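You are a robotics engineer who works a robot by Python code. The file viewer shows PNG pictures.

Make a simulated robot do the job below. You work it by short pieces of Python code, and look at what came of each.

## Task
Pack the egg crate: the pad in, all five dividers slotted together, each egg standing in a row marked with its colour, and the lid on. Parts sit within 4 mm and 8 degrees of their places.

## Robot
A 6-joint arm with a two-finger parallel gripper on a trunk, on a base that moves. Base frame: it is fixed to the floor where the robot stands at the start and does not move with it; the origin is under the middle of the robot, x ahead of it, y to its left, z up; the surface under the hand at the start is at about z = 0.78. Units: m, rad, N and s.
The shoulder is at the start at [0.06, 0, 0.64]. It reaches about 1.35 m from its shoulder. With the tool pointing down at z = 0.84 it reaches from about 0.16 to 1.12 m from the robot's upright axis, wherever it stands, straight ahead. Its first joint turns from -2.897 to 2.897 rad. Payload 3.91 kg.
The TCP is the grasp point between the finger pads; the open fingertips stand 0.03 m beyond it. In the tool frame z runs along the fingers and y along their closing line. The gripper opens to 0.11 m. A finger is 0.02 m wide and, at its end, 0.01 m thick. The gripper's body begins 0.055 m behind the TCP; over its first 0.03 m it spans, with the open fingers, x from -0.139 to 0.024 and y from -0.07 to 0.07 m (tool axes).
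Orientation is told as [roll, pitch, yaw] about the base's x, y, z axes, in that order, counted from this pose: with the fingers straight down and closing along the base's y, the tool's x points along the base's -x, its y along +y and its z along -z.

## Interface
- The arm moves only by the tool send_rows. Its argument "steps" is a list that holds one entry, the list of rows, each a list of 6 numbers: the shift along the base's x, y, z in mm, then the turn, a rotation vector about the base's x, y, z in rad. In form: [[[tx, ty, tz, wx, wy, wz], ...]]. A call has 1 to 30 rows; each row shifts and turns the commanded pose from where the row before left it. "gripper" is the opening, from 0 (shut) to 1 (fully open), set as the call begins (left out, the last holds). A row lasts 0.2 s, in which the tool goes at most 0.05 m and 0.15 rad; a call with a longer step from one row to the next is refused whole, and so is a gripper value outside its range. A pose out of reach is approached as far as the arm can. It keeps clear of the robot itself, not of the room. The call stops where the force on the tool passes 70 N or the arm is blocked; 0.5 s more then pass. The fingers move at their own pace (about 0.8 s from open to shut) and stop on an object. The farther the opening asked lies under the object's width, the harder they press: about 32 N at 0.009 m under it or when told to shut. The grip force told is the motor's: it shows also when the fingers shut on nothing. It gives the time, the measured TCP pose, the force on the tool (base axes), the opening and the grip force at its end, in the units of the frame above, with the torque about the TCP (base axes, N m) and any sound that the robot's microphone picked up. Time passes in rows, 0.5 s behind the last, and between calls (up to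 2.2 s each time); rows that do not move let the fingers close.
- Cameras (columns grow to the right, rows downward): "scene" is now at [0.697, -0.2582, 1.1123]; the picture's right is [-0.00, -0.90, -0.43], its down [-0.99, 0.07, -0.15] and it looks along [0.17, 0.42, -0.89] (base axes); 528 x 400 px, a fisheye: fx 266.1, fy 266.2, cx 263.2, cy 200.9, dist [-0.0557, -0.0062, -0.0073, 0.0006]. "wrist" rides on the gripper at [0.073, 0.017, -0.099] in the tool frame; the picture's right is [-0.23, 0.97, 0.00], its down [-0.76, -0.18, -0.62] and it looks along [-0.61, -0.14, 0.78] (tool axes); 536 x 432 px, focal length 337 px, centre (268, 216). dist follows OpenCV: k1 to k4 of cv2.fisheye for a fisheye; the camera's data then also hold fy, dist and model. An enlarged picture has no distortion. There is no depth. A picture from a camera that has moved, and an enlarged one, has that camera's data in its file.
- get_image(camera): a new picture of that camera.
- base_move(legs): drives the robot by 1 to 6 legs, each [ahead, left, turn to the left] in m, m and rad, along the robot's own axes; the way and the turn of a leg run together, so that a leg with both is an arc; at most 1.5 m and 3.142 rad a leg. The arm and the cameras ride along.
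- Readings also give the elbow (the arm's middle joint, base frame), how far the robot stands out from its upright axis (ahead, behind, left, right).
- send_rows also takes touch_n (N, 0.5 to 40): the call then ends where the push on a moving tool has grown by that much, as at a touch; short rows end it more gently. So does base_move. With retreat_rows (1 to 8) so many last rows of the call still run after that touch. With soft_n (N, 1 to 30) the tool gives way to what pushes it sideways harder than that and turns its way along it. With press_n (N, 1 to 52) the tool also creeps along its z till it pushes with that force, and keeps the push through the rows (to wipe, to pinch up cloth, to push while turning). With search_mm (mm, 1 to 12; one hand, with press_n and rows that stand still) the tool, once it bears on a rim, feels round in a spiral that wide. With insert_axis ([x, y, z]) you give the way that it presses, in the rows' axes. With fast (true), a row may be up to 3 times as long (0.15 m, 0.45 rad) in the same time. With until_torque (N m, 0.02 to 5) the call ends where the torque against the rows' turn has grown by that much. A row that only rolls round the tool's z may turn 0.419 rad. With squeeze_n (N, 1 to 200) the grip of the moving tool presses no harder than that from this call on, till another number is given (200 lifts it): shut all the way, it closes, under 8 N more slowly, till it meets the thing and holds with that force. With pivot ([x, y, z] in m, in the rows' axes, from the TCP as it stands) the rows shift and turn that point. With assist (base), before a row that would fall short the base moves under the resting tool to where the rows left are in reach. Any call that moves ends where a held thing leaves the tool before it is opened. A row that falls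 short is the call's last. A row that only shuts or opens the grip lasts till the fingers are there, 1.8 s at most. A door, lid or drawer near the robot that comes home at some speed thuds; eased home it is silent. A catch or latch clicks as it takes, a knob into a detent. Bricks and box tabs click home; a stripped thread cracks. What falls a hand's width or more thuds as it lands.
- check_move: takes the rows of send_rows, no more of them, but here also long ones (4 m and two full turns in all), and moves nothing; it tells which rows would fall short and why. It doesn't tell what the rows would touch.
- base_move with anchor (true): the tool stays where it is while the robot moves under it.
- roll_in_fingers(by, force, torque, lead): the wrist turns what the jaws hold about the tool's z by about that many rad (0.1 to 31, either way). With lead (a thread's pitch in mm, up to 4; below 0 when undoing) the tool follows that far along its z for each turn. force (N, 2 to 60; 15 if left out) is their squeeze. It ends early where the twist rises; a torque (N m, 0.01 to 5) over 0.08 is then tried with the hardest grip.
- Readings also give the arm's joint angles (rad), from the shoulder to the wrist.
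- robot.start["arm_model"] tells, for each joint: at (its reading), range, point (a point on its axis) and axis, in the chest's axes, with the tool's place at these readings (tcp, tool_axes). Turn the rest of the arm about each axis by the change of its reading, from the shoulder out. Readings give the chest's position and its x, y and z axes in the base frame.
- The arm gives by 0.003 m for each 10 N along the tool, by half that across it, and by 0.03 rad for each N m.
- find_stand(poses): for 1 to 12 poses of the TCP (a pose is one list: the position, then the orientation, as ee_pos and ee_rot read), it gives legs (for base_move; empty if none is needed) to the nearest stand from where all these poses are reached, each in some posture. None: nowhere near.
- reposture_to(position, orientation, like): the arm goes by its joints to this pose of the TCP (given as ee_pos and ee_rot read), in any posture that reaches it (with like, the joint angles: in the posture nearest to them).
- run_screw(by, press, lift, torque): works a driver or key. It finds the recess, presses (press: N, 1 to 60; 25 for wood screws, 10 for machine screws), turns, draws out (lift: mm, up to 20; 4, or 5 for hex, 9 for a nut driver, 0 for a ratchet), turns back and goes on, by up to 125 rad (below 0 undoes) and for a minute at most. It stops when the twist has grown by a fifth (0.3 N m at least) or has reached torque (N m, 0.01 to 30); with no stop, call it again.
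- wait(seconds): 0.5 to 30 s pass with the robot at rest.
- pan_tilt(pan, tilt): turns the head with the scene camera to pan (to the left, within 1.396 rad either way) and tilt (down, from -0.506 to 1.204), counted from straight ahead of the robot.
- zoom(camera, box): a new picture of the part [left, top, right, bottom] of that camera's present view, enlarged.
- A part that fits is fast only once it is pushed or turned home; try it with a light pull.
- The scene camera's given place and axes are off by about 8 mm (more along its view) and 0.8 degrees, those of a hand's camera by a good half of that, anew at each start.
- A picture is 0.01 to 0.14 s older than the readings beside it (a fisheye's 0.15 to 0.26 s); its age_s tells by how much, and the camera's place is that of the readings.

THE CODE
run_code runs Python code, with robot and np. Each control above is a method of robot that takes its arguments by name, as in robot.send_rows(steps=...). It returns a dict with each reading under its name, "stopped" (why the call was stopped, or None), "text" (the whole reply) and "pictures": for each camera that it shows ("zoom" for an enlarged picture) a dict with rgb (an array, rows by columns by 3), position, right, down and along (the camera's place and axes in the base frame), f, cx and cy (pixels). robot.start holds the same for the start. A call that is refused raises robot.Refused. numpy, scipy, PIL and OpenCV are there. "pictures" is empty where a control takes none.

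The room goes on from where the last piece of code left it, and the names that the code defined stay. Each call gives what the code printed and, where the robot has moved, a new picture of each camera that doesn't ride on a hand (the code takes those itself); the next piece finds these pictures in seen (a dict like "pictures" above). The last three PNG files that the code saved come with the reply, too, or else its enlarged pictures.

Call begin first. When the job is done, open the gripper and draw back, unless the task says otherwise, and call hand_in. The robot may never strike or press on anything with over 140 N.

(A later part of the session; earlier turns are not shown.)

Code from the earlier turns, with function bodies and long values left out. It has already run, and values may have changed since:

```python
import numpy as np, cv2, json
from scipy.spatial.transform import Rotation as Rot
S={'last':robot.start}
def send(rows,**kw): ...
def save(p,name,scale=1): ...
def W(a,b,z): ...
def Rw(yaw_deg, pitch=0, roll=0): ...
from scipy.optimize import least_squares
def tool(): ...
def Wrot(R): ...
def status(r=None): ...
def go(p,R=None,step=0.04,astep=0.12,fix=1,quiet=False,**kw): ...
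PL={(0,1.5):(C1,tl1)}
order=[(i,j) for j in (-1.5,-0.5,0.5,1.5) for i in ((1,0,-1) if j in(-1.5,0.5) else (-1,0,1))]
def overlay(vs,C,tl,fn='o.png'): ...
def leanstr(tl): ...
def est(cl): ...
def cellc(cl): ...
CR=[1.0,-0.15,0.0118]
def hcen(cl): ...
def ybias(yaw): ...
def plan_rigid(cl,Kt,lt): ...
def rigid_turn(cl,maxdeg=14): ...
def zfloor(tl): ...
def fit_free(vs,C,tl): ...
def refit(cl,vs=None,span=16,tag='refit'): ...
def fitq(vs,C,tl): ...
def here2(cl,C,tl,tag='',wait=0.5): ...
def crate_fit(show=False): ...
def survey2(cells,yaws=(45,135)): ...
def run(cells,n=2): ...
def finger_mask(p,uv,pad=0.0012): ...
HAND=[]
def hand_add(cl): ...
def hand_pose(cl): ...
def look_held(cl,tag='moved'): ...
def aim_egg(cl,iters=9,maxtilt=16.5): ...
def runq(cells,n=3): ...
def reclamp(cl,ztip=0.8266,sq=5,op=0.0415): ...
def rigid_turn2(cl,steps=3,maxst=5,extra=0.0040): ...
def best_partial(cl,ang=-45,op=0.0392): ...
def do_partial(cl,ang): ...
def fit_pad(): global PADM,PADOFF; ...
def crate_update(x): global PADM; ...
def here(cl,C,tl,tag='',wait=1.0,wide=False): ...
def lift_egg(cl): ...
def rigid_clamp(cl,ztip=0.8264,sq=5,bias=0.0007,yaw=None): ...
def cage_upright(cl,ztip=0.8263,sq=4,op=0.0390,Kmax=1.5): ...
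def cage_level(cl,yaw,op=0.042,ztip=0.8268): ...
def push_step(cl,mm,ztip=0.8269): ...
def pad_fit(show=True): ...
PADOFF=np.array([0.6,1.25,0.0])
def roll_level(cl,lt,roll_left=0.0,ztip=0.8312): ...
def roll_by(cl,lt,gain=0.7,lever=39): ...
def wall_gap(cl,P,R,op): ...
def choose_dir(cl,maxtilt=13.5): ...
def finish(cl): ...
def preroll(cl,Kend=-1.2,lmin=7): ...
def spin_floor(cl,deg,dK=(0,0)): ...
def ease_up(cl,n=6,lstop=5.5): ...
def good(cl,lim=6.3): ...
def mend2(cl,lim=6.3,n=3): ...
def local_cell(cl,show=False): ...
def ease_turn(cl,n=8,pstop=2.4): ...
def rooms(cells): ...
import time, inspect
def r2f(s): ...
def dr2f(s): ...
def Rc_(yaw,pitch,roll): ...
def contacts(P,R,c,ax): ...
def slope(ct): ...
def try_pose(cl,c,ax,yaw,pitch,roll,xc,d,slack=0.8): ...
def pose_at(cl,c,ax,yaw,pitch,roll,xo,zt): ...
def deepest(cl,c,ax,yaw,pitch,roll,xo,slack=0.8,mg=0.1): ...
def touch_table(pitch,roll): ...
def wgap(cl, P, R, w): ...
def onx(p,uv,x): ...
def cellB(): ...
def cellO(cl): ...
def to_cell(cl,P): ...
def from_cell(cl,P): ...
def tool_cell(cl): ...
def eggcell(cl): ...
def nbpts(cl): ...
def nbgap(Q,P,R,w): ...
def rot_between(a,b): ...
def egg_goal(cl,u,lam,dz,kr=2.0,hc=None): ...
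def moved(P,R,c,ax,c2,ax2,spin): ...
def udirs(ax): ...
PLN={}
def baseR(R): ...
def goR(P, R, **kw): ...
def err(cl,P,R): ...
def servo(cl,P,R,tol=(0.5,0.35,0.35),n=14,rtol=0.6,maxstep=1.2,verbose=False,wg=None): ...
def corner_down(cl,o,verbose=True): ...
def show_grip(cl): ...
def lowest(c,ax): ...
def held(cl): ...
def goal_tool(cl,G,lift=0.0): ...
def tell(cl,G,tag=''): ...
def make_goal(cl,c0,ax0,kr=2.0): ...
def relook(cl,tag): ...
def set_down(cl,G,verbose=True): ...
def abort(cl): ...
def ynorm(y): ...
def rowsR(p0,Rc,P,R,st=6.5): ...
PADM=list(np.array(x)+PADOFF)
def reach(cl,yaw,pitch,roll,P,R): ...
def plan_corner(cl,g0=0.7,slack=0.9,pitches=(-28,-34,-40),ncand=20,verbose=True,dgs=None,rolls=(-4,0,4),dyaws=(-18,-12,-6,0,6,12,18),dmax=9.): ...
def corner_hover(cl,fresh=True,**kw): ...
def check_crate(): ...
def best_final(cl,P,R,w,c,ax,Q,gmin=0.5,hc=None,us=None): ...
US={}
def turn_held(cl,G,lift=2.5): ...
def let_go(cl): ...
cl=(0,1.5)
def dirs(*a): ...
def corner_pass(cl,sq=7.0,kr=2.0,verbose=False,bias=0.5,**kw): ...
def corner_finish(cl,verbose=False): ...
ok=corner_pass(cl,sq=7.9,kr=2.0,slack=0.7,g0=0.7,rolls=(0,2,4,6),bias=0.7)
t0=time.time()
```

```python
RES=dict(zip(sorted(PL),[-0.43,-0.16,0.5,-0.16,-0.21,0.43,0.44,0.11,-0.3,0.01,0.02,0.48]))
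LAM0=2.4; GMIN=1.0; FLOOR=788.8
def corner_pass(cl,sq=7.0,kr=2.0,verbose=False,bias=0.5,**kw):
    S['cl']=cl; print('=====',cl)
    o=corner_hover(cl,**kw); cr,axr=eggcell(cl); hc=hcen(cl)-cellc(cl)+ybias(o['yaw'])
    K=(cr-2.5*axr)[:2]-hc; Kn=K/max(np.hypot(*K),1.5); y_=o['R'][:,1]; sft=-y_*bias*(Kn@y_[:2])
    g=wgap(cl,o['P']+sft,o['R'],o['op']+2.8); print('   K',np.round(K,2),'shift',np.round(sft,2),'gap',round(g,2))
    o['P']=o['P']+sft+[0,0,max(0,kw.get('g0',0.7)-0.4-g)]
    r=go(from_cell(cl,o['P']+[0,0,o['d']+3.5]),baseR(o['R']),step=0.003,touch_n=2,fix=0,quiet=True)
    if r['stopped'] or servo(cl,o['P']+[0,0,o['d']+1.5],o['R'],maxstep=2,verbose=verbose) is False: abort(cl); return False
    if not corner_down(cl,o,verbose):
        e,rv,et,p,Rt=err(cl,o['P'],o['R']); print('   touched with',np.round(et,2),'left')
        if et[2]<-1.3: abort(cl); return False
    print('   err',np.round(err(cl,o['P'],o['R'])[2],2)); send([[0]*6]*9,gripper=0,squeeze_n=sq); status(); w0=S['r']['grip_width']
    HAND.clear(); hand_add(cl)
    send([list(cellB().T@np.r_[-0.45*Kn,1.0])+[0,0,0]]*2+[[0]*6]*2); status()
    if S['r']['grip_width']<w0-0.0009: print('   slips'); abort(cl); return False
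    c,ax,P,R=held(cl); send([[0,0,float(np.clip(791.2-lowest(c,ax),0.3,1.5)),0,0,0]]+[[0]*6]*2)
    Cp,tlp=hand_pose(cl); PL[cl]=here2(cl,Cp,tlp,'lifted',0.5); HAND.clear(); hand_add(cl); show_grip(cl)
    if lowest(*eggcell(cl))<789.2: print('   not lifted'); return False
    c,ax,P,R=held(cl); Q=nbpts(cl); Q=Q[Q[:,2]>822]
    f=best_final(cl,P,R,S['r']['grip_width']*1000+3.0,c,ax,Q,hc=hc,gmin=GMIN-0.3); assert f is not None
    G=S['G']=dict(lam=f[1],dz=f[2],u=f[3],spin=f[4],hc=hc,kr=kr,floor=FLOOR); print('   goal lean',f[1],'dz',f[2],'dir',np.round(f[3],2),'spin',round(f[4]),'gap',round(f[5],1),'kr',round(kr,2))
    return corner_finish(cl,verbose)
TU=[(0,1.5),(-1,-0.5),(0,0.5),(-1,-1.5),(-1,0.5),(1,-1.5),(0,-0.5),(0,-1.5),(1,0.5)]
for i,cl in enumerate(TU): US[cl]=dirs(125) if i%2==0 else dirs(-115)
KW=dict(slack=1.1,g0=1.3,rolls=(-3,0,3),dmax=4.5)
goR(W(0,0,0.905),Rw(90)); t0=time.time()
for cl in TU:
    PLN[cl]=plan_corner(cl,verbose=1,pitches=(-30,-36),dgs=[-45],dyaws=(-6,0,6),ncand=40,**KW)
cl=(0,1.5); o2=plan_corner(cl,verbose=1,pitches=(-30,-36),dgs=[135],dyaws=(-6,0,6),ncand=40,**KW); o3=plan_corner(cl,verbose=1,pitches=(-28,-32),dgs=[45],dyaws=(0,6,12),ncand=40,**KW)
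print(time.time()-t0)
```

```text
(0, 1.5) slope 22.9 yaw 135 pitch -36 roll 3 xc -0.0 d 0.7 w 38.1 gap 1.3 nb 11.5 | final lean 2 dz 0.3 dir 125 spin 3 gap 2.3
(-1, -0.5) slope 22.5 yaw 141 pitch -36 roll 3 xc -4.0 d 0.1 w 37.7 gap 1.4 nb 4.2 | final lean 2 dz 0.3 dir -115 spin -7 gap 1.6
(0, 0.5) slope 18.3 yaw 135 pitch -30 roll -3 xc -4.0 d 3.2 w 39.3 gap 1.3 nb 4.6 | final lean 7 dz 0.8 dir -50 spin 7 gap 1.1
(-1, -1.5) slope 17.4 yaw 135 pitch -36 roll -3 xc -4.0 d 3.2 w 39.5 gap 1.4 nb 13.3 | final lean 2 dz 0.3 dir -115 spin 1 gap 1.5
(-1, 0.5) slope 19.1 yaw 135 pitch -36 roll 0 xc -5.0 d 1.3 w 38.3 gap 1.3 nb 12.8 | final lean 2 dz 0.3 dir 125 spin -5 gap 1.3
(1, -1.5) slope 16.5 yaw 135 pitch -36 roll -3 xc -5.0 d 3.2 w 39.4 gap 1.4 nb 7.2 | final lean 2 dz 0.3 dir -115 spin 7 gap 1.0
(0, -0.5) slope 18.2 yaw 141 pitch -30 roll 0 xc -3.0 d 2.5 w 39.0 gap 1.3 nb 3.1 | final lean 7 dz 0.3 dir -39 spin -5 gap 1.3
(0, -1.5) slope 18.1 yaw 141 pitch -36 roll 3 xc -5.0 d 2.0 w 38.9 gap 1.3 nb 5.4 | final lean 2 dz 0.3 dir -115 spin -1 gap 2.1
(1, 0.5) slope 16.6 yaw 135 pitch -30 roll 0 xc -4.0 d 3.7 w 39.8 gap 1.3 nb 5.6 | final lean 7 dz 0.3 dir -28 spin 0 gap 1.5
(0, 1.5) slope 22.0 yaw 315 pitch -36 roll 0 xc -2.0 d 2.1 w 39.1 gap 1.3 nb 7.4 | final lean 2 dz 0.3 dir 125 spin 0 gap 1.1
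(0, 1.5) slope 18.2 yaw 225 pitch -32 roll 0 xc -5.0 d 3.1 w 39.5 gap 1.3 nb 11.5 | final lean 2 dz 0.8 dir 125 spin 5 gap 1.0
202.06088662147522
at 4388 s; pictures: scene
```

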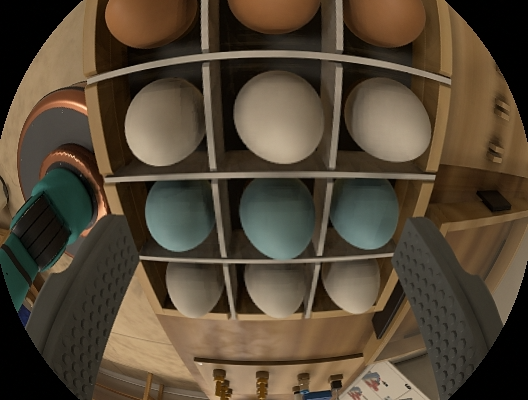

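```python
def best_final(cl,P,R,w,c,ax,Q,gmin=0.5,hc=None,us=None):
    us=us or US.get(cl)
    for dz in (0.3,0.7):
        best=None
        for k,u in enumerate(us):
            c2,a2=egg_goal(cl,u,LAM0,dz+0.4,hc=hc); R1=moved(P,R,c,ax,c2,a2,0)[1]
            y0=np.degrees(np.arctan2(R1[1,1],R1[0,1])); s0=(45-y0+45)%90-45
            for spin in s0+np.array([0,-6,6]):
                P2,R2=moved(P,R,c,ax,c2,a2,spin); g=wgap(cl,P2,R2,w+3.0)
                if g<gmin or (best is not None and min(g,1.6)-0.3*k<=best[3]): continue
                yw=Wrot(baseR(R2))[0]
                if -130<yw<165 and nbgap(Q,P2,R2,w+3)>1.5: best=(g,u,spin,min(g,1.6)-0.3*k)
        if best: return 2*(dz-0.3),LAM0,dz,best[1],best[2],best[0]
    return None
def plan_corner(cl,g0=0.7,slack=0.9,pitches=(-28,-34,-40),ncand=6,verbose=True,dgs=None,rolls=(-4,0,4),dyaws=(-18,-12,-6,0,6,12,18),dmax=9.):
    c,ax=eggcell(cl); Q=nbpts(cl); Q=Q[Q[:,2]>822]; L=[]
    for dg in dgs:
      for pitch in pitches:
        for yaw in dg+180+np.array(dyaws):
            for roll in rolls:
                for xc in -np.arange(1,7.1,1.0):
                    for d in np.arange(0.5,dmax,0.5):
                        t=try_pose(cl,c,ax,yaw,pitch,roll,xc,d,slack=slack)
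                        if t is None or t[1]<g0: break
                        L.append((max(t[0],15.5+0.3*(t[0]-15.5))-0.8*min(t[1],2.0),yaw,pitch,roll,xc,d,t))
    L.sort(key=lambda x:x[0]); out=[]
    for sl,yaw,pitch,roll,xc,d,t in L:
        if len(out)>=ncand: break
        nb=nbgap(Q,t[2],t[3],t[4]+2*slack)
        if nb<2: continue
        f=best_final(cl,t[2],t[3],t[4],c,ax,Q,gmin=GMIN)
        if f is None or not reach(cl,yaw,pitch,roll,t[2],t[3]): continue
        out.append(dict(cost=sl+f[0]-0.8*min(f[5],1.8),sl=t[0],yaw=yaw,pitch=pitch,roll=roll,xc=xc,d=d,P=t[2],R=t[3],w=t[4],g=t[1],nb=nb,f=f,slack=slack))
    out.sort(key=lambda x:x['cost'])
    if verbose:
        for o in out[:verbose]:
            f=o['f']; print(cl,'slope %.1f yaw %d pitch %d roll %d xc %.1f d %.1f w %.1f gap %.1f nb %.1f'%(o['sl'],o['yaw'],o['pitch'],o['roll'],o['xc'],o['d'],o['w'],o['g'],o['nb']),'| final lean %.1f dz %.1f dir %d spin %d gap %.1f'%(f[1],f[2],np.degrees(np.arctan2(f[3][1],f[3][0])),f[4],f[5]))
    return out[0] if out else None
for i,cl in enumerate(TU): US[cl]=dirs(125,100) if i%2==0 else dirs(-115,-90)
KW=dict(slack=1.0,g0=1.0,rolls=(-3,0,3),dmax=5.1); t0=time.time()
for cl in TU:
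    if cl in [(0,1.5),(-1,-0.5)]: PLN[cl]=plan_corner(cl,verbose=1,pitches=(-32,),dgs=[45],dyaws=(-3,0,6),**KW)
    else: PLN[cl]=plan_corner(cl,verbose=1,pitches=(-39,),dgs=[-45],dyaws=(-6,0,6),**KW)
print(time.time()-t0)
```

```text
(0, 1.5) slope 18.1 yaw 225 pitch -32 roll 3 xc -5.0 d 2.0 w 38.9 gap 1.5 nb 11.0 | final lean 2.4 dz 0.3 dir 100 spin 4 gap 1.3
(-1, -0.5) slope 18.1 yaw 222 pitch -32 roll -3 xc -4.0 d 2.0 w 38.9 gap 1.1 nb 10.5 | final lean 2.4 dz 0.3 dir -115 spin 10 gap 1.3
(0, 0.5) slope 20.5 yaw 135 pitch -39 roll -3 xc -6.0 d 1.0 w 37.9 gap 1.3 nb 9.8 | final lean 2.4 dz 0.3 dir 100 spin -4 gap 2.1
(-1, -1.5) slope 15.9 yaw 135 pitch -39 roll -3 xc -3.0 d 4.5 w 40.2 gap 1.0 nb 12.7 | final lean 2.4 dz 0.3 dir -90 spin -4 gap 1.0
(-1, 0.5) slope 18.8 yaw 135 pitch -39 roll 0 xc -5.0 d 1.5 w 38.4 gap 1.0 nb 11.2 | final lean 2.4 dz 0.3 dir 125 spin -5 gap 1.4
(1, -1.5) slope 15.5 yaw 135 pitch -39 roll -3 xc -4.0 d 4.0 w 39.9 gap 1.2 nb 6.9 | final lean 2.4 dz 0.3 dir -90 spin 7 gap 1.4
(0, -0.5) slope 19.8 yaw 141 pitch -39 roll 0 xc -5.0 d 0.5 w 37.8 gap 1.6 nb 8.2 | final lean 2.4 dz 0.3 dir 100 spin -12 gap 2.0
(0, -1.5) slope 16.6 yaw 141 pitch -39 roll 0 xc -4.0 d 3.5 w 39.8 gap 1.0 nb 6.1 | final lean 2.4 dz 0.3 dir -90 spin 0 gap 1.0
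(1, 0.5) slope 18.5 yaw 135 pitch -39 roll 3 xc -4.0 d 1.5 w 38.6 gap 1.7 nb 9.8 | final lean 2.4 dz 0.3 dir 125 spin -7 gap 1.5
30.272879600524902
at 4388 s; pictures: scene
```

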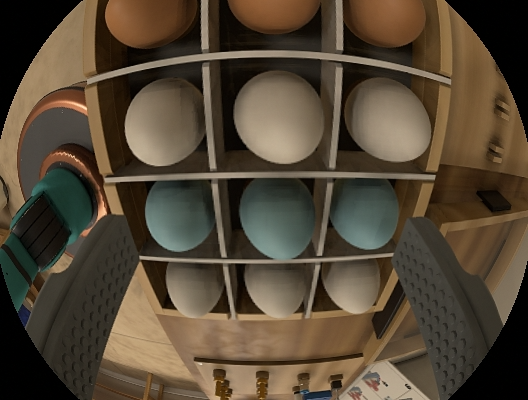

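```python
for cl in [(0,0.5),(0,-0.5)]:
    US[cl]=dirs(-115,-90); PLN[cl]=plan_corner(cl,verbose=1,pitches=(-39,),dgs=[-45],dyaws=(-6,0,6),**KW)
goR(W(0,0,0.905),Rw(0))
def touch_up(cl,**kw):
    t0=time.time(); k=dict(KW); k.update(kw); k.setdefault('kr',2.0+0.6*RES[cl]); ok=corner_pass(cl,sq=7.5,**k); print(ok,round(time.time()-t0)); return ok
for cl in [(0,1.5),(-1,-0.5)]:
    if not touch_up(cl): break
if tool()[0][2]>0.88: check_crate()
```

```text
(0, 0.5) slope 19.3 yaw 135 pitch -39 roll -3 xc -4.0 d 2.5 w 38.8 gap 1.2 nb 7.4 | final lean 2.4 dz 0.3 dir -90 spin 7 gap 1.1
(0, -0.5) slope 18.2 yaw 141 pitch -39 roll 0 xc -3.0 d 2.5 w 39.0 gap 1.0 nb 5.6 | final lean 2.4 dz 0.3 dir -90 spin 0 gap 1.5
===== (0, 1.5)
   before (0, 1.5) off [3.1 3. ] pole [ 2.1 -0.2] z 812.2 lean [2.4 7.7] = 8.1 fit 0.06 score 8.2
(0, 1.5) slope 17.4 yaw 225 pitch -32 roll 0 xc -4.0 d 3.5 w 39.9 gap 1.4 nb 11.0 | final lean 2.4 dz 0.3 dir 100 spin 5 gap 1.0
   hover err [0.8 1.1 0.4] [ 0.1 -0.1  0.1]
   K [0.62 3.04] shift [ 0.19 -0.19  0.  ] gap 1.36
   err [-0.3  -0.17 -0.07]
W [  8.1  92.4 853.4] ypr [-133.88  -31.93    0.03] F [ 0.5 -0.1  0.9] T [ 0.01  0.03 -0.05] w 0.0363 ff 7.5 stop None 
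W [  8.5  91.8 855.6] ypr [-133.87  -31.92    0.01] F [-0.3  0.2 -0.3] T [-0.02 -0.01 -0.02] w 0.0363 ff 8.1 stop None 
   lifted (0, 1.5) off [3.  1.8] pole [ 2.  -1.3] z 815.4 lean [2.5 7.6] = 8.0 fit 0.05 score 6.0 in tool [15.7  0.4 38.6] w 0.0363
   model width 40.0 read 36.3 slope 17.2 s [11.7  9.3] gap 3.5
   goal lean 2.4 dz 0.7 dir [-0.17  0.98] spin 6 gap 0.9 kr 2.07
   path gap 2.6 nb 8.4 rows 7
   turned (0, 1.5) off [3.1 1.1] pole [3.3 0.3] z 815.8 lean [-0.5  1.9] = 2.0 fit 0.04 score 6.2 in tool [15.7  0.5 38.5] w 0.0363
      dev 0.6 deg 0.3 mm fit 0.04
   down lean [-0.5  2.2] K [-0.22  2.68] over floor 0.57 gap(open) 0.8 w 36.2 Fz -0.1
W [  4.4  88.3 854.3] ypr [-127.38  -26.31   -1.63] F [-0.1  0.1  0.1] T [ 0.01 -0.05  0.01] w 0.0391 ff 0.2 stop None 
   free (0, 1.5) off [1.9 2.5] pole [2.1 1.1] z 812.2 lean [-0.4  3.5] = 3.5 fit 0.07 score 8.4
True 162
===== (-1, -0.5)
   before (-1, -0.5) off [ 7.5 -0.5] pole [ 4.7 -1.4] z 812.2 lean [6.9 2.3] = 7.2 fit 0.08 score 8.3
(-1, -0.5) slope 18.3 yaw 222 pitch -32 roll -3 xc -4.0 d 1.5 w 38.7 gap 1.1 nb 10.6 | final lean 2.4 dz 0.3 dir -115 spin 10 gap 1.5
   hover err [0.2 1.2 0.1] [ 0.3 -0.1  0. ]
   K [2.92 0.72] shift [-0.14  0.17  0.01] gap 1.12
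   err [-0.28 -0.07 -0.24]
W [-41.7 -24.7 855.5] ypr [-136.75  -31.68   -3.27] F [-0.6 -0.1  0.1] T [0.01 0.   0.03] w 0.0346 ff 6.9 stop None 
W [-42.6 -24.5 857.5] ypr [-136.75  -31.68   -3.27] F [-1.   0.4  0.6] T [-0.02 -0.01 -0.01] w 0.0346 ff 7.3 stop None 
   lifted (-1, -0.5) off [ 6.7 -0.1] pole [ 3.7 -1.2] z 815.1 lean [7.3 2.7] = 7.8 fit 0.06 score 6.9 in tool [16.5  0.1 40.5] w 0.0346
   model width 38.7 read 34.6 slope 18.2 s [12.5 12.5] gap 3.5
   goal lean 2.4 dz 0.3 dir [-0.42 -0.91] spin 11 gap 0.8 kr 1.9
   path gap 2.7 nb 8.4 rows 10
   turned (-1, -0.5) off [ 4.2 -2.5] pole [ 4.5 -1.4] z 815.4 lean [-0.8 -2.6] = 2.7 fit 0.06 score 7.7 in tool [16.6  0.2 40.3] w 0.0346
      dev 0.5 deg 0.2 mm fit 0.06
   touch
W [-52.8 -31.5 857. ] ypr [-127.77  -22.17   -0.56] F [-0.3  0.1  1. ] T [0.05 0.01 0.  ] w 0.0346 ff 6.7 stop stopped in row 3: the force on the tool changed by as much as was asked; the commanded pose now lies on the row's line, as far along as the tool got 
   touch lean [-0.9 -2.4] K [-1.26 -1.85] over floor 0.84 gap(open) 1.3 w 34.6 Fz 1.0
W [-52.7 -31.9 857. ] ypr [-127.76  -22.23   -0.58] F [-0.2  0.4 -0.3] T [-0.02 -0.01 -0.01] w 0.0376 ff 0.0 stop None 
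   free (-1, -0.5) off [6.9 0.8] pole [ 2.7 -3.6] z 812.1 lean [10.2 10.7] = 14.9 fit 0.06 score 8.8
True 142
crate [ 2.5604  0.0773 -0.0179] size 0.01 n 42 res 0.08
   crate moved [0.01 0.15] 0.09 deg
at 4486 s; pictures: scene, o.png
```

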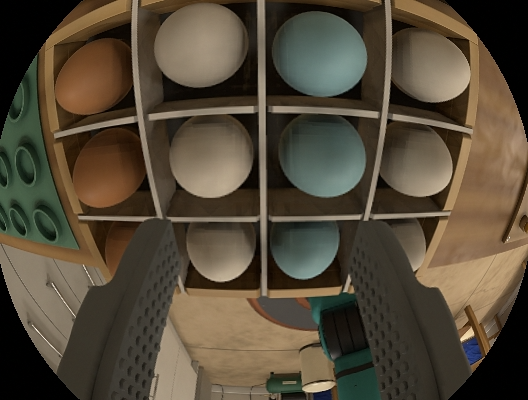

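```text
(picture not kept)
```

```python
_ybias=ybias
def ybias(yaw):
    return np.array([0.53,-0.25]) if abs(ynorm(yaw)+135)<20 else _ybias(yaw)
LAM0=3.0
def set_down(cl,G,verbose=True):
    for lift in (1.1,0.0):
        for i in range(12):
            P2,R2=goal_tool(cl,G,lift); c,ax,P,R=held(cl); loc=(c-2.5*ax-P)@R
            e=(P2+R2@loc)-(P+R@loc); rv=Rot.from_matrix(R2@R.T).as_rotvec(); an=np.degrees(np.linalg.norm(rv)); er=-e[:2]@G['u']
            if verbose: print('     e',np.round(e,2),'rot',round(an,2),'F',np.round(S['r']['contact_force'],1))
            if np.hypot(*e[:2])<0.5 and -0.4<er<0.25 and (abs(e[2])<0.5 if lift else -0.4<e[2]<0.35) and an<0.8: break
            g=0.7 if i<2 else 0.5; d=e*g; d=d*min(1,1.0/np.linalg.norm(d)); rv=rv*g*(an>0.5); d=d-np.cross(rv,R@loc)
            r=send([list(cellB().T@d)+list(cellB().T@rv),[0]*6,[0]*6],touch_n=2)
            if r['stopped']:
                c,ax,P,R=held(cl); tell(cl,G,'touch')
                if lowest(c,ax)-G['floor']<0.4: return
                G['kr']=min(G['kr'],((c-2.5*ax)[:2]-G['hc'])@G['u'])-0.5; send([list(cellB().T@np.r_[-0.5*G['u'],0.5])+[0,0,0],[0]*6,[0]*6])
    tell(cl,G,'down')
def touch_up(cl,**kw):
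    t0=time.time(); k=dict(KW); k.update(kw); k.setdefault('kr',1.9+0.6*RES[cl]); ok=corner_pass(cl,sq=7.5,**k); print(ok,round(time.time()-t0)); return ok
cl=(-1,-0.5); PLN[cl]=plan_corner(cl,verbose=2,pitches=(-32,-36),dgs=[45],dyaws=(-3,0,6),**KW)
US[cl]=dirs(125,150,100); o2=plan_corner(cl,verbose=2,pitches=(-32,-36),dgs=[45],dyaws=(-3,0,6),**KW)
```

```text
(-1, -0.5) slope 19.7 yaw 222 pitch -36 roll 0 xc -7.0 d 1.0 w 38.1 gap 1.0 nb 8.7 | final lean 3.0 dz 0.3 dir -115 spin 8 gap 1.3
(-1, -0.5) slope 19.7 yaw 222 pitch -36 roll 0 xc -6.0 d 1.0 w 38.2 gap 1.3 nb 9.4 | final lean 3.0 dz 0.3 dir -115 spin 8 gap 1.0
(-1, -0.5) slope 19.0 yaw 222 pitch -36 roll 0 xc -6.0 d 1.5 w 38.5 gap 1.1 nb 9.1 | final lean 3.0 dz 0.3 dir 100 spin 8 gap 1.6
(-1, -0.5) slope 19.0 yaw 222 pitch -32 roll 0 xc -6.0 d 1.5 w 38.5 gap 1.2 nb 10.4 | final lean 3.0 dz 0.3 dir 100 spin 8 gap 1.4
at 4486 s; pictures: scene
```

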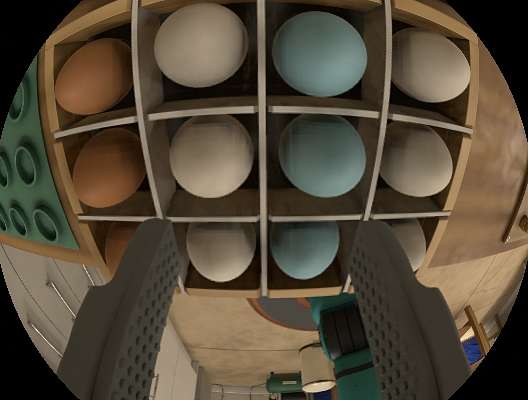

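```python
US[cl]=dirs(110,100); PLN[cl]=o2
for cl in [(-1,-0.5),(0,0.5)]:
    if not touch_up(cl): break
if tool()[0][2]>0.88: check_crate()
```

```text
===== (-1, -0.5)
   before (-1, -0.5) off [6.9 0.7] pole [ 2.6 -3.5] z 812.1 lean [10.4 10.3] = 14.8 fit 0.06 score 8.3
(-1, -0.5) slope 18.9 yaw 222 pitch -36 roll 0 xc -6.0 d 1.5 w 38.5 gap 1.1 nb 9.2 | final lean 3.0 dz 0.3 dir 110 spin 8 gap 1.3
   hover err [ 0.8 -0.6 -0.3] [-0.1  0.1 -0. ]
   K [1.71 1.11] shift [-0.05  0.06  0.  ] gap 1.13
   err [0.13 0.25 0.16]
W [-40.5 -19.  854.9] ypr [-137.14  -35.9     0.37] F [-0.2 -0.2  0.1] T [-0.02  0.04  0.03] w 0.0345 ff 7.9 stop None 
W [-42.  -19.2 856.7] ypr [-137.14  -35.89    0.39] F [ 0.3 -1.1  0. ] T [-0.01 -0.   -0.03] w 0.0347 ff 6.1 stop None 
   lifted (-1, -0.5) off [6.5 0.7] pole [ 2.2 -4.2] z 814.3 lean [10.5 11.9] = 16.0 fit 0.05 score 6.6 in tool [16.3 -0.  42.1] w 0.0347
   model width 37.8 read 34.7 slope 20.7 s [14.3 13.4] gap 3.1
   goal lean 3.0 dz 0.3 dir [-0.34  0.94] spin 9 gap 2.3 kr 1.8
   path gap 3.4 nb 12.3 rows 12
   turned (-1, -0.5) off [3.4 0.7] pole [ 4.1 -0.5] z 815.4 lean [-1.5  2.9] = 3.3 fit 0.05 score 8.1 in tool [16.5  0.  42.1] w 0.0347
      dev 0.6 deg 0.2 mm fit 0.05
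   down lean [-1.2  2.8] K [-0.93  1.75] over floor 0.15 gap(open) 2.0 w 34.7 Fz 0.8
W [-52.7 -26.7 857.8] ypr [-128.16  -21.42    1.24] F [-0.7 -0.4 -0.6] T [-0.01 -0.   -0.02] w 0.0384 ff 0.1 stop None 
   free (-1, -0.5) off [7.2 2. ] pole [ 4.3 -0.5] z 812.2 lean [7.1 5.9] = 9.2 fit 0.08 score 8.6
True 178
===== (0, 0.5)
   before (0, 0.5) off [ 5.2 -2.5] pole [1.7 1.7] z 812.0 lean [  8.4 -10. ] = 13.2 fit 0.06 score 9.3
(0, 0.5) slope 18.7 yaw 135 pitch -39 roll 0 xc -4.0 d 2.5 w 39.1 gap 1.2 nb 8.6 | final lean 3.0 dz 0.3 dir -115 spin 6 gap 1.1
   hover err [ 1.  -0.1  0.5] [-0.  -0.   0.2]
   K [ 1.83 -2.24] shift [ 0.03  0.03 -0.  ] gap 1.07
   err [-0.03  0.43 -0.05]
W [ 13.   18.1 853.3] ypr [135.74 -39.11   0.19] F [-0.2  0.3  0.7] T [0.01 0.03 0.  ] w 0.0366 ff 4.9 stop None 
W [ 13.1  19.  855. ] ypr [135.71 -39.09   0.26] F [ 0.1 -0.7 -1.2] T [-0.03 -0.   -0.01] w 0.0366 ff 4.6 stop None 
   lifted (0, 0.5) off [ 5.4 -2.2] pole [2.  1.8] z 814.2 lean [ 8.1 -9.6] = 12.7 fit 0.06 score 6.9 in tool [17.7  0.  39.1] w 0.0366
   model width 38.9 read 36.6 slope 19.2 s [11.4 12.4] gap 2.4
   goal lean 3.0 dz 0.3 dir [ 0. -1.] spin 7 gap 1.6 kr 2.16
   path gap 2.8 nb 4.7 rows 9
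   turned (0, 0.5) off [ 2.3 -1.6] pole [ 2.2 -0.3] z 815.7 lean [ 0.2 -3. ] = 3.0 fit 0.06 score 7.8 in tool [17.7  0.1 39. ] w 0.0366
      dev 0.2 deg 0.2 mm fit 0.06
   down lean [ 0.  -3.1] K [-0.1  -2.24] over floor -0.07 gap(open) 1.3 w 36.6 Fz 0.0
W [  4.3  23.4 855.1] ypr [142.8  -28.44  -1.14] F [0.2 0.3 0.7] T [ 0.04  0.02 -0.02] w 0.0397 ff 0.0 stop None 
   free (0, 0.5) off [ 5.2 -2.1] pole [ 1.6 -0.1] z 812.0 lean [ 8.6 -5. ] = 10.0 fit 0.06 score 9.4
True 239
crate [ 2.5413  0.0604 -0.0183] size 0.02 n 42 res 0.14
   crate moved [-0.01  0.13] 0.06 deg
at 4603 s; pictures: scene, o.png
```

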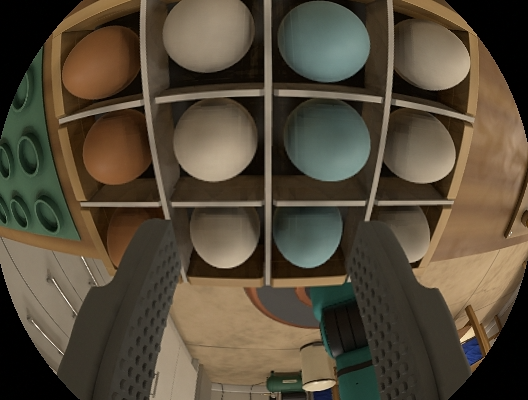

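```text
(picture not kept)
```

```python
def fit_pad2(cells=None):
    global PADM,PADOFF
    cs=cells or sorted(PL); Ks=np.array([est(c_)[1]+21.2*np.radians(est(c_)[2]) for c_ in cs]); A=np.array(cs)*56
    def kk(q): return np.c_[Ks[:,0]-q[0]-q[2]*A[:,1],Ks[:,1]-q[1]+q[2]*A[:,0]]
    f=least_squares(lambda q:np.r_[abs(kk(q)).max(1)-q[3],(q[3]-2.2)*1],list(PADM)+[2.2],x_scale=[1,1,0.01,1]); print('square',np.round(f.x,4),'rel crate',np.round(f.x[:3]-np.array(CR),4),'res',np.round(f.fun,2)); print(np.round(kk(f.x),1).tolist()); return f.x
xq=fit_pad2([c_ for c_ in sorted(PL) if c_ not in [(0,1.5),(-1,-0.5),(0,0.5)]])
def ybias(yaw):
    if abs(ynorm(yaw)+135)<20: return np.array([0.53,-0.25])
    if abs(ynorm(yaw)+45)<20: return np.array([0.2,0.1])
    return _ybias(yaw)
def egg_goal(cl,u,lam,dz,kr=2.5,hc=None):
    hc=hcen(cl)-cellc(cl) if hc is None else hc
    a=np.r_[u*np.sin(np.radians(lam)),np.cos(np.radians(lam))]; K=np.r_[hc+kr*u,809.6+dz]; return K+2.5*a,a
def plan_corner(cl,g0=0.7,slack=0.9,pitches=(-28,-34,-40),ncand=6,verbose=True,dgs=None,rolls=(-4,0,4),dyaws=(-18,-12,-6,0,6,12,18),dmax=9.):
    c,ax=eggcell(cl); Q=nbpts(cl); Q=Q[Q[:,2]>822]; L=[]
    for dg in dgs:
      for pitch in pitches:
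        for yaw in dg+180+np.array(dyaws):
            for roll in rolls:
                for xc in np.arange(-7,7.1,1.0):
                    for d in np.arange(0.5,dmax,0.5):
                        t=try_pose(cl,c,ax,yaw,pitch,roll,xc,d,slack=slack)
                        if t is None or t[1]<g0: break
                        L.append((max(t[0],15.5+0.3*(t[0]-15.5))-0.8*min(t[1],2.0),yaw,pitch,roll,xc,d,t))
    L.sort(key=lambda x:x[0]); out=[]
    for sl,yaw,pitch,roll,xc,d,t in L:
        if len(out)>=ncand: break
        nb=nbgap(Q,t[2],t[3],t[4]+2*slack)
        if nb<2: continue
        f=best_final(cl,t[2],t[3],t[4],c,ax,Q,gmin=GMIN)
        if f is None or not reach(cl,yaw,pitch,roll,t[2],t[3]): continue
        out.append(dict(cost=sl+f[0]-0.8*min(f[5],1.8),sl=t[0],yaw=yaw,pitch=pitch,roll=roll,xc=xc,d=d,P=t[2],R=t[3],w=t[4],g=t[1],nb=nb,f=f,slack=slack))
    out.sort(key=lambda x:x['cost'])
    if verbose:
        for o in out[:verbose]:
            f=o['f']; print(cl,'slope %.1f yaw %d pitch %d roll %d xc %.1f d %.1f w %.1f gap %.1f nb %.1f'%(o['sl'],o['yaw'],o['pitch'],o['roll'],o['xc'],o['d'],o['w'],o['g'],o['nb']),'| final lean %.1f dz %.1f dir %d spin %d gap %.1f'%(f[1],f[2],np.degrees(np.arctan2(f[3][1],f[3][0])),f[4],f[5]))
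    return out[0] if out else None
TU=[(-1,-0.5),(0,0.5),(-1,0.5),(0,-0.5),(1,0.5),(-1,-1.5),(0,-1.5),(1,-1.5)]; t0=time.time()
for cl in TU:
    US[cl]=dirs(135); PLN[cl]=plan_corner(cl,verbose=1,pitches=(-25,),dgs=[135],dyaws=(-8,0,8),**KW)
print(time.time()-t0)
```

```text
square [ 3.7519  0.5096 -0.017   2.1677] rel crate [1.2013 0.5784 0.0024] res [-0.13  0.35 -0.35 -0.03 -0.01 -0.2   0.17  0.01  0.17 -0.03]
[[1.0, -2.0], [1.8, -2.5], [-1.8, 1.4], [2.1, -1.1], [2.1, -2.2], [1.2, -2.0], [-2.3, 0.7], [2.2, -1.3], [-2.3, 1.8]]
(-1, -0.5) slope 24.5 yaw 323 pitch -25 roll 0 xc 3.0 d 0.5 w 38.2 gap 1.0 nb 11.3 | final lean 3.0 dz 0.3 dir 135 spin -14 gap 1.6
(0, 0.5) slope 21.2 yaw 323 pitch -25 roll -3 xc 4.0 d 0.5 w 37.8 gap 1.1 nb 8.0 | final lean 3.0 dz 0.3 dir 135 spin -12 gap 1.9
(-1, 0.5) slope 21.0 yaw 315 pitch -25 roll 0 xc 4.0 d 0.5 w 37.6 gap 1.3 nb 3.2 | final lean 3.0 dz 0.3 dir 135 spin -5 gap 2.6
(0, -0.5) slope 20.9 yaw 315 pitch -25 roll 0 xc 3.0 d 1.0 w 38.0 gap 1.1 nb 2.1 | final lean 3.0 dz 0.3 dir 135 spin 0 gap 1.3
(1, 0.5) slope 20.0 yaw 323 pitch -25 roll -3 xc 4.0 d 1.0 w 38.2 gap 1.2 nb 4.5 | final lean 3.0 dz 0.3 dir 135 spin -12 gap 2.0
(-1, -1.5) slope 19.9 yaw 307 pitch -25 roll 3 xc 3.0 d 1.5 w 38.3 gap 1.2 nb 8.8 | final lean 3.0 dz 0.3 dir 135 spin 0 gap 1.9
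(0, -1.5) slope 19.2 yaw 323 pitch -25 roll 0 xc 5.0 d 1.5 w 38.5 gap 1.0 nb 9.4 | final lean 3.0 dz 0.3 dir 135 spin -8 gap 2.3
(1, -1.5) slope 19.0 yaw 307 pitch -25 roll 3 xc 4.0 d 2.0 w 38.6 gap 1.1 nb 13.6 | final lean 3.0 dz 0.3 dir 135 spin 6 gap 1.6
34.98493814468384
at 4603 s; pictures: scene
```

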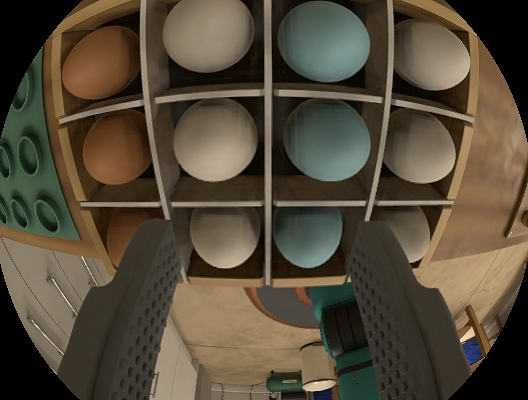

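```python
PADM=list(xq[:3]); PADOFF=xq[:3]-np.array(CR)
KW=dict(slack=0.9,g0=0.8,rolls=(-3,0,3),dmax=5.1); GMIN=0.9
def kk(cl): 
    o,po,lv=est(cl); return po+21.2*np.radians(lv)-hcen(cl)
def touch_up(cl,**kw):
    t0=time.time(); k=dict(KW); k.update(kw); k.setdefault('kr',2.5); print('   last K',np.round(kk(cl),2)); ok=corner_pass(cl,sq=7.9,**k); print(ok,'K now',np.round(kk(cl)-ybias(Wrot(tool()[1])[0]),2),round(time.time()-t0)); return ok
touch_up((1,-1.5))
```

```text
last K [ 1.21 -1.97]
===== (1, -1.5)
   before (1, -1.5) off [ 7.2 -0.8] pole [4.7 3.1] z 812.2 lean [ 5.9 -9.3] = 11.1 fit 0.1 score 10.0
(1, -1.5) slope 19.1 yaw 307 pitch -25 roll 3 xc 5.0 d 1.5 w 38.6 gap 1.2 nb 14.9 | final lean 3.0 dz 0.3 dir 135 spin 6 gap 2.0
   hover err [ 0.3 -0.2 -0. ] [ 0.1 -0.2 -0.1]
   K [ 1.53 -1.97] shift [0. 0. 0.] gap 1.25
   err [-0.18  0.07 -0.28]
W [ 60.  -84.4 856.4] ypr [-51.86 -25.25   3.07] F [ 0.6  0.4 -0.5] T [ 0.   -0.03  0.02] w 0.0346 ff 7.5 stop None 
W [ 59.4 -84.  858.1] ypr [-51.85 -25.27   3.04] F [ 0.1 -0.1 -0.4] T [-0.01 -0.02  0.02] w 0.0346 ff 7.1 stop None 
   lifted (1, -1.5) off [ 6.1 -0.1] pole [4. 4.] z 815.0 lean [ 5.2 -9.8] = 11.2 fit 0.08 score 8.7 in tool [17.2 -0.4 40.6] w 0.0346
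   model width 38.4 read 34.6 slope 18.8 s [13.  13.2] gap 3.6
   goal lean 3.0 dz 0.3 dir [-0.71  0.71] spin 6 gap 1.9 kr 2.5
   path gap 3.6 nb 8.8 rows 11
   turned (1, -1.5) off [3.4 2.8] pole [4.2 1.8] z 816.0 lean [-1.9  2.4] = 3.1 fit 0.07 score 7.6 in tool [17.1 -0.5 40.7] w 0.0346
      dev 0.4 deg 0.2 mm fit 0.07
   down lean [-1.8  2.3] K [-1.67  1.49] over floor 0.53 gap(open) 2.2 w 34.6 Fz 0.0
W [ 51.2 -72.4 855.3] ypr [-44.44 -38.94   0.26] F [ 0.2 -0.   0.3] T [0. 0. 0.] w 0.0376 ff 0.2 stop None 
   free (1, -1.5) off [3.  3.9] pole [5.1 1.6] z 812.2 lean [-5.1  5.4] = 7.4 fit 0.05 score 9.7
True K now [-2.15  2.08] 114
at 4631 s; pictures: scene, o.png
```

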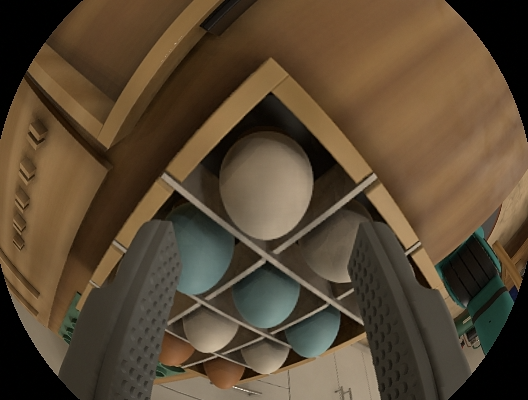

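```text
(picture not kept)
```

```python
LAM0=1.8
for cl in [(0,-1.5),(-1,-1.5)]:
    if not touch_up(cl,kr=2.7): break
```

```text
last K [ 2.14 -1.08]
===== (0, -1.5)
   before (0, -1.5) off [ 7.9 -0.8] pole [4.5 1.3] z 812.2 lean [ 8.2 -5.1] = 9.7 fit 0.04 score 9.7
(0, -1.5) slope 18.2 yaw 323 pitch -25 roll 0 xc 4.0 d 2.0 w 38.9 gap 0.9 nb 2.5 | final lean 1.8 dz 0.3 dir 135 spin -8 gap 1.2
   hover err [ 1.8 -1.2 -0.6] [-0.   0.1 -0.2]
   K [ 2.17 -1.3 ] shift [-0.03 -0.04 -0.  ] gap 0.9
   err [0.27 0.26 0.  ]
W [  5.6 -82.9 855.8] ypr [-36.04 -24.88   0.18] F [-0.8 -0.3  0.2] T [-0.03  0.05  0.  ] w 0.0354 ff 6.7 stop None 
W [  4.4 -82.9 857.3] ypr [-36.07 -24.92   0.27] F [-0.1 -0.6 -0.6] T [-0.01  0.02  0.01] w 0.0354 ff 6.9 stop None 
   lifted (0, -1.5) off [7.  0.4] pole [2.7 3.2] z 814.7 lean [10.6 -6.9] = 12.7 fit 0.03 score 8.5 in tool [15.9  0.3 40.3] w 0.0354
   model width 39.0 read 35.4 slope 18.1 s [11.7 12.3] gap 3.0
   goal lean 1.8 dz 0.3 dir [-0.71  0.71] spin -8 gap 1.2 kr 2.7
   path gap 2.8 nb 5.2 rows 12
   turned (0, -1.5) off [3.6 2.5] pole [4.6 1.9] z 815.6 lean [-2.3  1.3] = 2.6 fit 0.04 score 7.4 in tool [15.9  0.5 40.3] w 0.0354
      dev 0.9 deg 0.4 mm fit 0.04
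   down lean [-1.4  1. ] K [-1.81  2.1 ] over floor 0.15 gap(open) 1.1 w 35.4 Fz -0.5
W [ -6.5 -73.2 853.8] ypr [-44.81 -38.95   1.05] F [-0.2  0.5 -0.2] T [-0.01 -0.03  0.  ] w 0.0385 ff 0.1 stop None 
   free (0, -1.5) off [6.1 1.3] pole [-0.5  9.1] z 812.1 lean [ 15.8 -18.8] = 25.4 fit 0.24 score 7.7
True K now [-0.   1.5] 174
   last K [ 0.97 -2.03]
===== (-1, -1.5)
   before (-1, -1.5) off [ 6.5 -3. ] pole [4.9 1.8] z 812.2 lean [  4.  -11.5] = 12.3 fit 0.08 score 10.0
(-1, -1.5) slope 19.4 yaw 307 pitch -25 roll 3 xc 4.0 d 1.5 w 38.6 gap 0.9 nb 8.1 | final lean 1.8 dz 0.3 dir 135 spin 0 gap 2.1
   hover err [ 1.3  0.4 -0.3] [ 0.2  0.3 -0. ]
   K [ 0.96 -2.17] shift [0.1  0.08 0.01] gap 0.84
   err [-0.35  0.1  -0.07]
W [-51.9 -86.7 856.2] ypr [-51.91 -24.96   2.98] F [1.9 0.6 0.5] T [ 0.01 -0.04  0.  ] w 0.0345 ff 8.0 stop None 
W [-51.6 -85.7 858.2] ypr [-51.91 -24.96   2.98] F [ 0.7  0.1 -0.5] T [ 0.02 -0.04 -0.01] w 0.0345 ff 8.5 stop None 
   lifted (-1, -1.5) off [ 7.1 -1.6] pole [4.8 3.4] z 815.1 lean [  5.5 -12. ] = 13.3 fit 0.05 score 8.5 in tool [17.3  0.3 40.4] w 0.0345
   model width 38.6 read 34.5 slope 18.8 s [13.2 12.7] gap 2.8
   goal lean 1.8 dz 0.3 dir [-0.71  0.71] spin 7 gap 1.6 kr 2.7
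   path gap 3.2 nb 10.4 rows 12
   turned (-1, -1.5) off [2.7 2.6] pole [3.5 2. ] z 815.0 lean [-1.9  1.6] = 2.5 fit 0.04 score 7.4 in tool [17.1  0.3 40.6] w 0.0345
      dev 0.5 deg 0.3 mm fit 0.04
   down lean [-1.3  1.1] K [-2.07  1.72] over floor 0.06 gap(open) 1.6 w 34.5 Fz 0.4
W [-61.5 -74.2 854.7] ypr [-43.55 -39.32  -0.88] F [ 0.1  0.7 -0.4] T [0.02 0.02 0.01] w 0.0381 ff 0.1 stop None 
   free (-1, -1.5) off [3.6 0.9] pole [4.5 0. ] z 812.2 lean [-2.2  2.2] = 3.1 fit 0.05 score 9.5
True K now [-1.67  1.19] 121
at 4704 s; pictures: scene, o.png
```

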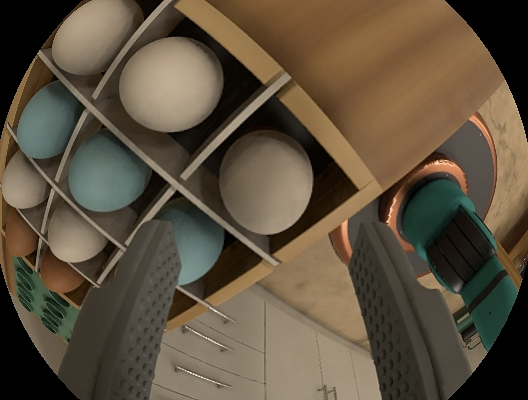

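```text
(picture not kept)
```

```python
goR(W(0,-0.056,0.90),Rw(0),gripper=0.8)
GV=survey2([(0,-1.5),(-1,-1.5),(1,-1.5)]); overlay(GV[(0,-1.5)][0],*PL[(0,-1.5)]); check_crate(); overlay(GV[(0,-1.5)][0],*PL[(0,-1.5)])
```

```text
(-1, -1.5) lean [-2.1  3.2] = 3.8 | in crate [-0.9  2.1] = 2.3 | K [-1.7  1. ] 1.98 fit 0.09
(0, -1.5) lean [ 8.4 -5.1] = 9.9 | in crate [ 4.  -1.4] = 4.2 | K [ 1.9 -1.4] 2.38 fit 0.08
(1, -1.5) lean [-5.8  6.9] = 9.1 | in crate [-1.5  3.3] = 3.7 | K [-1.8  2. ] 2.72 fit 0.08
crate [ 2.4901  0.0043 -0.019 ] size 0.04 n 42 res 0.1
   crate moved [-0.06  0.07] 0.02 deg
at 4736 s; pictures: scene, o.png
```

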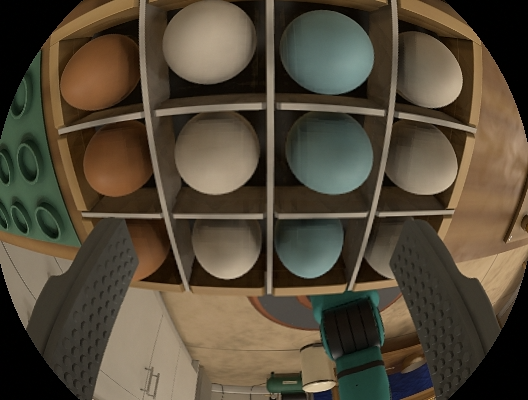

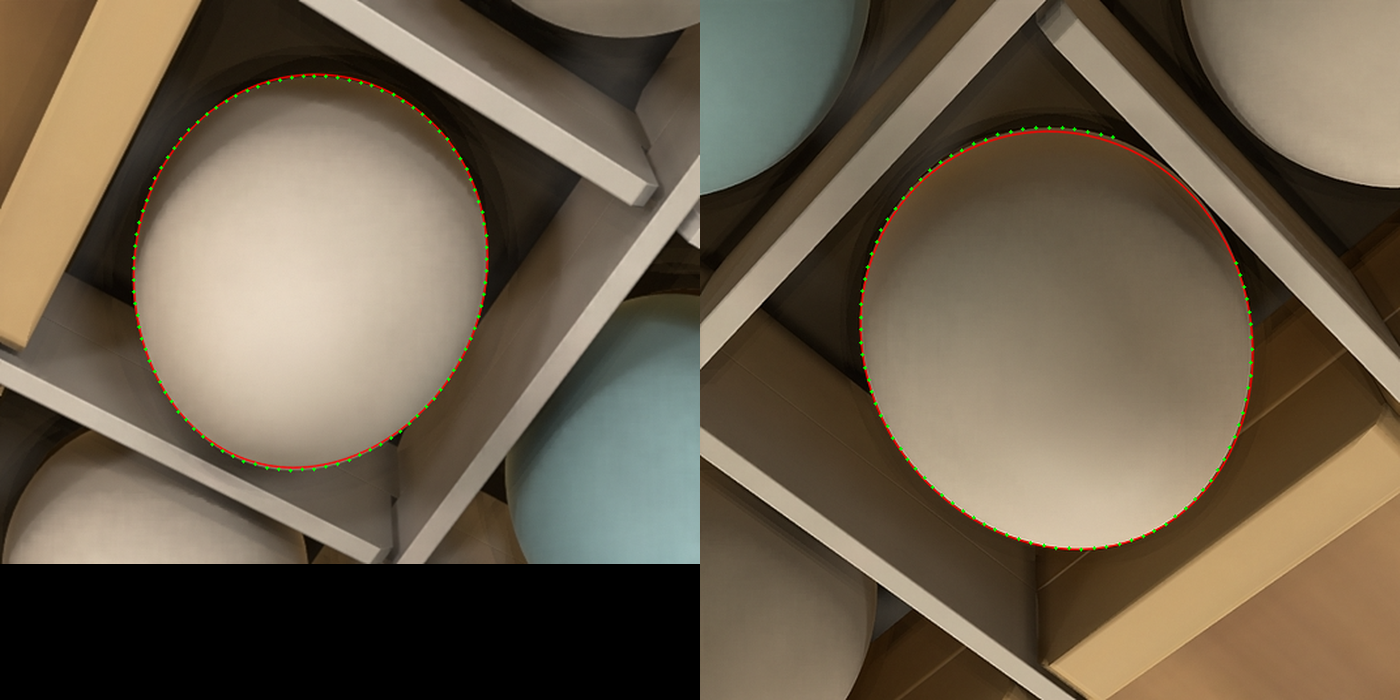

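```python
for l in (0,3,6,9,12,15,18,21,24): print(l,round(zfloor(np.array([np.radians(l),0]))*1000,2),end='; ')
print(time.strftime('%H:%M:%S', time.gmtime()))
# free height of each egg, with no prior, from the last views of the row
for c_ in GV:
    for vs in GV[c_]:
        sc,C,tl,e=fit_free(vs,*PL[c_]); print(c_,round(C[2]*1000,2),leanstr(tl),round(e,2))
```

```text
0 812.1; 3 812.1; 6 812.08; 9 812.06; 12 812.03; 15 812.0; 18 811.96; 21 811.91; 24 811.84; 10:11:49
(0, -1.5) 811.9 [ 8.2 -5.1] = 9.7 0.07
(0, -1.5) 811.78 [ 8.8 -5.2] = 10.3 0.1
(-1, -1.5) 812.01 [-2.3  3. ] = 3.7 0.09
(-1, -1.5) 811.95 [-1.8  3.5] = 3.9 0.09
(1, -1.5) 811.75 [-6.   7.2] = 9.5 0.09
(1, -1.5) 811.85 [-5.7  6.8] = 8.9 0.08
at 4736 s; pictures: none, as the robot has not moved
```

```python
LAM0=2.5
def let_go(cl):
    G=S['G']; c,ax,P,R=held(cl); K=(c-2.5*ax)[:2]-G['hc']
    assert np.hypot(*(K-G['kr']*G['u']))<1.0 and lowest(c,ax)-G['floor']<G['dz']+1.0,'not at the goal'
    w=S['r']['grip_width']*1000; g=wgap(cl,P,R,w+2.8+3.3); assert g>0.15,g
    op=3.3+np.clip(2*(g-0.8),0,1.4); PL[cl]=hand_pose(cl); LOG.append((cl,np.round(np.degrees(ax[:2]),1),np.round(K,2),round(lowest(c,ax),2)))
    send([[0]*6]*4,gripper=(w+op)/110); status()
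    r=send([[0,0,1.5,0,0,0]]*3+[[0,0,4,0,0,0]]*7,touch_n=2.5); assert not r['stopped']
    C,tl=PL[cl]; C=C.copy(); C[2]=0.812
    P=C.copy(); P[2]=0.89; tp,Rt=tool(); goR(P,Rw(ynorm(Wrot(Rt)[0])),gripper=0.5)
    PL[cl]=here(cl,C,tl,'free',wait=1.0,wide=True); save(np.zeros((8,8,3),np.uint8),'o.png')
LOG=[]
for cl in [(1,0.5),(0,0.5),(-1,0.5)]:
    if not touch_up(cl,kr=2.55): break
```

```text
last K [ 2.18 -1.29]
===== (1, 0.5)
   before (1, 0.5) off [ 5.9 -0.2] pole [3.  1.4] z 812.2 lean [ 6.8 -3.9] = 7.9 fit 0.07 score 9.9
(1, 0.5) slope 19.7 yaw 323 pitch -25 roll -3 xc 5.0 d 1.0 w 38.4 gap 0.9 nb 4.0 | final lean 2.5 dz 0.3 dir 135 spin -12 gap 2.4
   hover err [0.3 0.4 0.3] [-0.2  0.3  0.1]
   K [ 2.07 -1.67] shift [ 0.  0. -0.] gap 0.88
   err [-0.42 -0.29 -0.02]
W [ 61.4  30.4 856.5] ypr [-35.81 -24.97  -3.12] F [-1.   0.3 -0.6] T [ 0.   -0.03  0.01] w 0.0349 ff 7.3 stop None 
W [ 60.9  30.5 858.5] ypr [-35.81 -24.99  -3.12] F [-0.2  0.2 -0.4] T [0.06 0.   0.02] w 0.0349 ff 7.8 stop None 
   lifted (1, 0.5) off [4.9 0.4] pole [1.9 1.6] z 814.5 lean [ 7.3 -2.8] = 7.8 fit 0.09 score 8.2 in tool [17.5  0.6 40.4] w 0.0349
   model width 38.5 read 34.9 slope 18.8 s [13.3 12.9] gap 2.6
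   goal lean 2.5 dz 0.3 dir [-0.71  0.71] spin -7 gap 2.6 kr 2.55
   path gap 2.9 nb 6.1 rows 9
   turned (1, 0.5) off [1.6 4.1] pole [2.2 3.2] z 815.3 lean [-1.5  2.1] = 2.6 fit 0.08 score 7.7 in tool [17.5  0.6 40.4] w 0.0349
      dev 0.6 deg 0.1 mm fit 0.08
   touch lean [-1.7  1.9] K [-2.43  1.23] over floor 0.02 gap(open) 2.8 w 34.9 Fz 1.0
W [ 50.4  36.8 855.4] ypr [-43.32 -35.11  -0.73] F [-0.9 -0.2 -0.7] T [0.05 0.02 0.  ] w 0.04 ff 0.1 stop None 
   free (1, 0.5) off [1.2 2.6] pole [2.  1.6] z 812.2 lean [-2.   2.4] = 3.2 fit 0.08 score 9.5
True K now [-2.19  0.92] 149
   last K [ 1.5  -2.42]
===== (0, 0.5)
   before (0, 0.5) off [ 5.8 -2. ] pole [2.  0.2] z 812.2 lean [ 9.1 -5.4] = 10.6 fit 0.07 score 9.9
(0, 0.5) slope 21.2 yaw 323 pitch -25 roll 0 xc 4.0 d 0.5 w 37.8 gap 0.9 nb 4.8 | final lean 2.5 dz 0.3 dir 135 spin -8 gap 1.5
   hover err [ 1.  -0.5 -1. ] [-0.2  0.  -0.1]
   K [ 1.89 -2.46] shift [0.08 0.11 0.  ] gap 0.94
   err [0.22 0.05 0.18]
W [  2.8  28.  857. ] ypr [-35.67 -25.14   0.02] F [0.1 0.1 1.4] T [ 0.01 -0.02 -0.01] w 0.0344 ff 7.5 stop None 
W [  1.5  30.1 861.6] ypr [-35.69 -25.11  -0.12] F [-0.5 -0.6  5.7] T [-0.07  0.04 -0.02] w 0.027 ff 7.9 stop None 
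   slips
   abort: gap 5.5
   free (0, 0.5) off [ 6.  -1.6] pole [-0.5  0.9] z 812.0 lean [15.6 -6.2] = 17.1 fit 0.08 score 9.7
False K now [ 1.85 -1.97] 89
at 4795 s; pictures: scene, o.png
```

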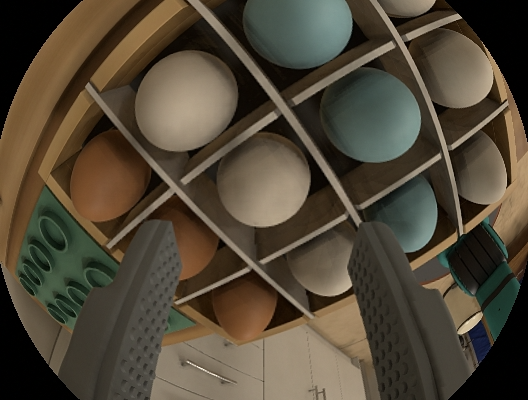

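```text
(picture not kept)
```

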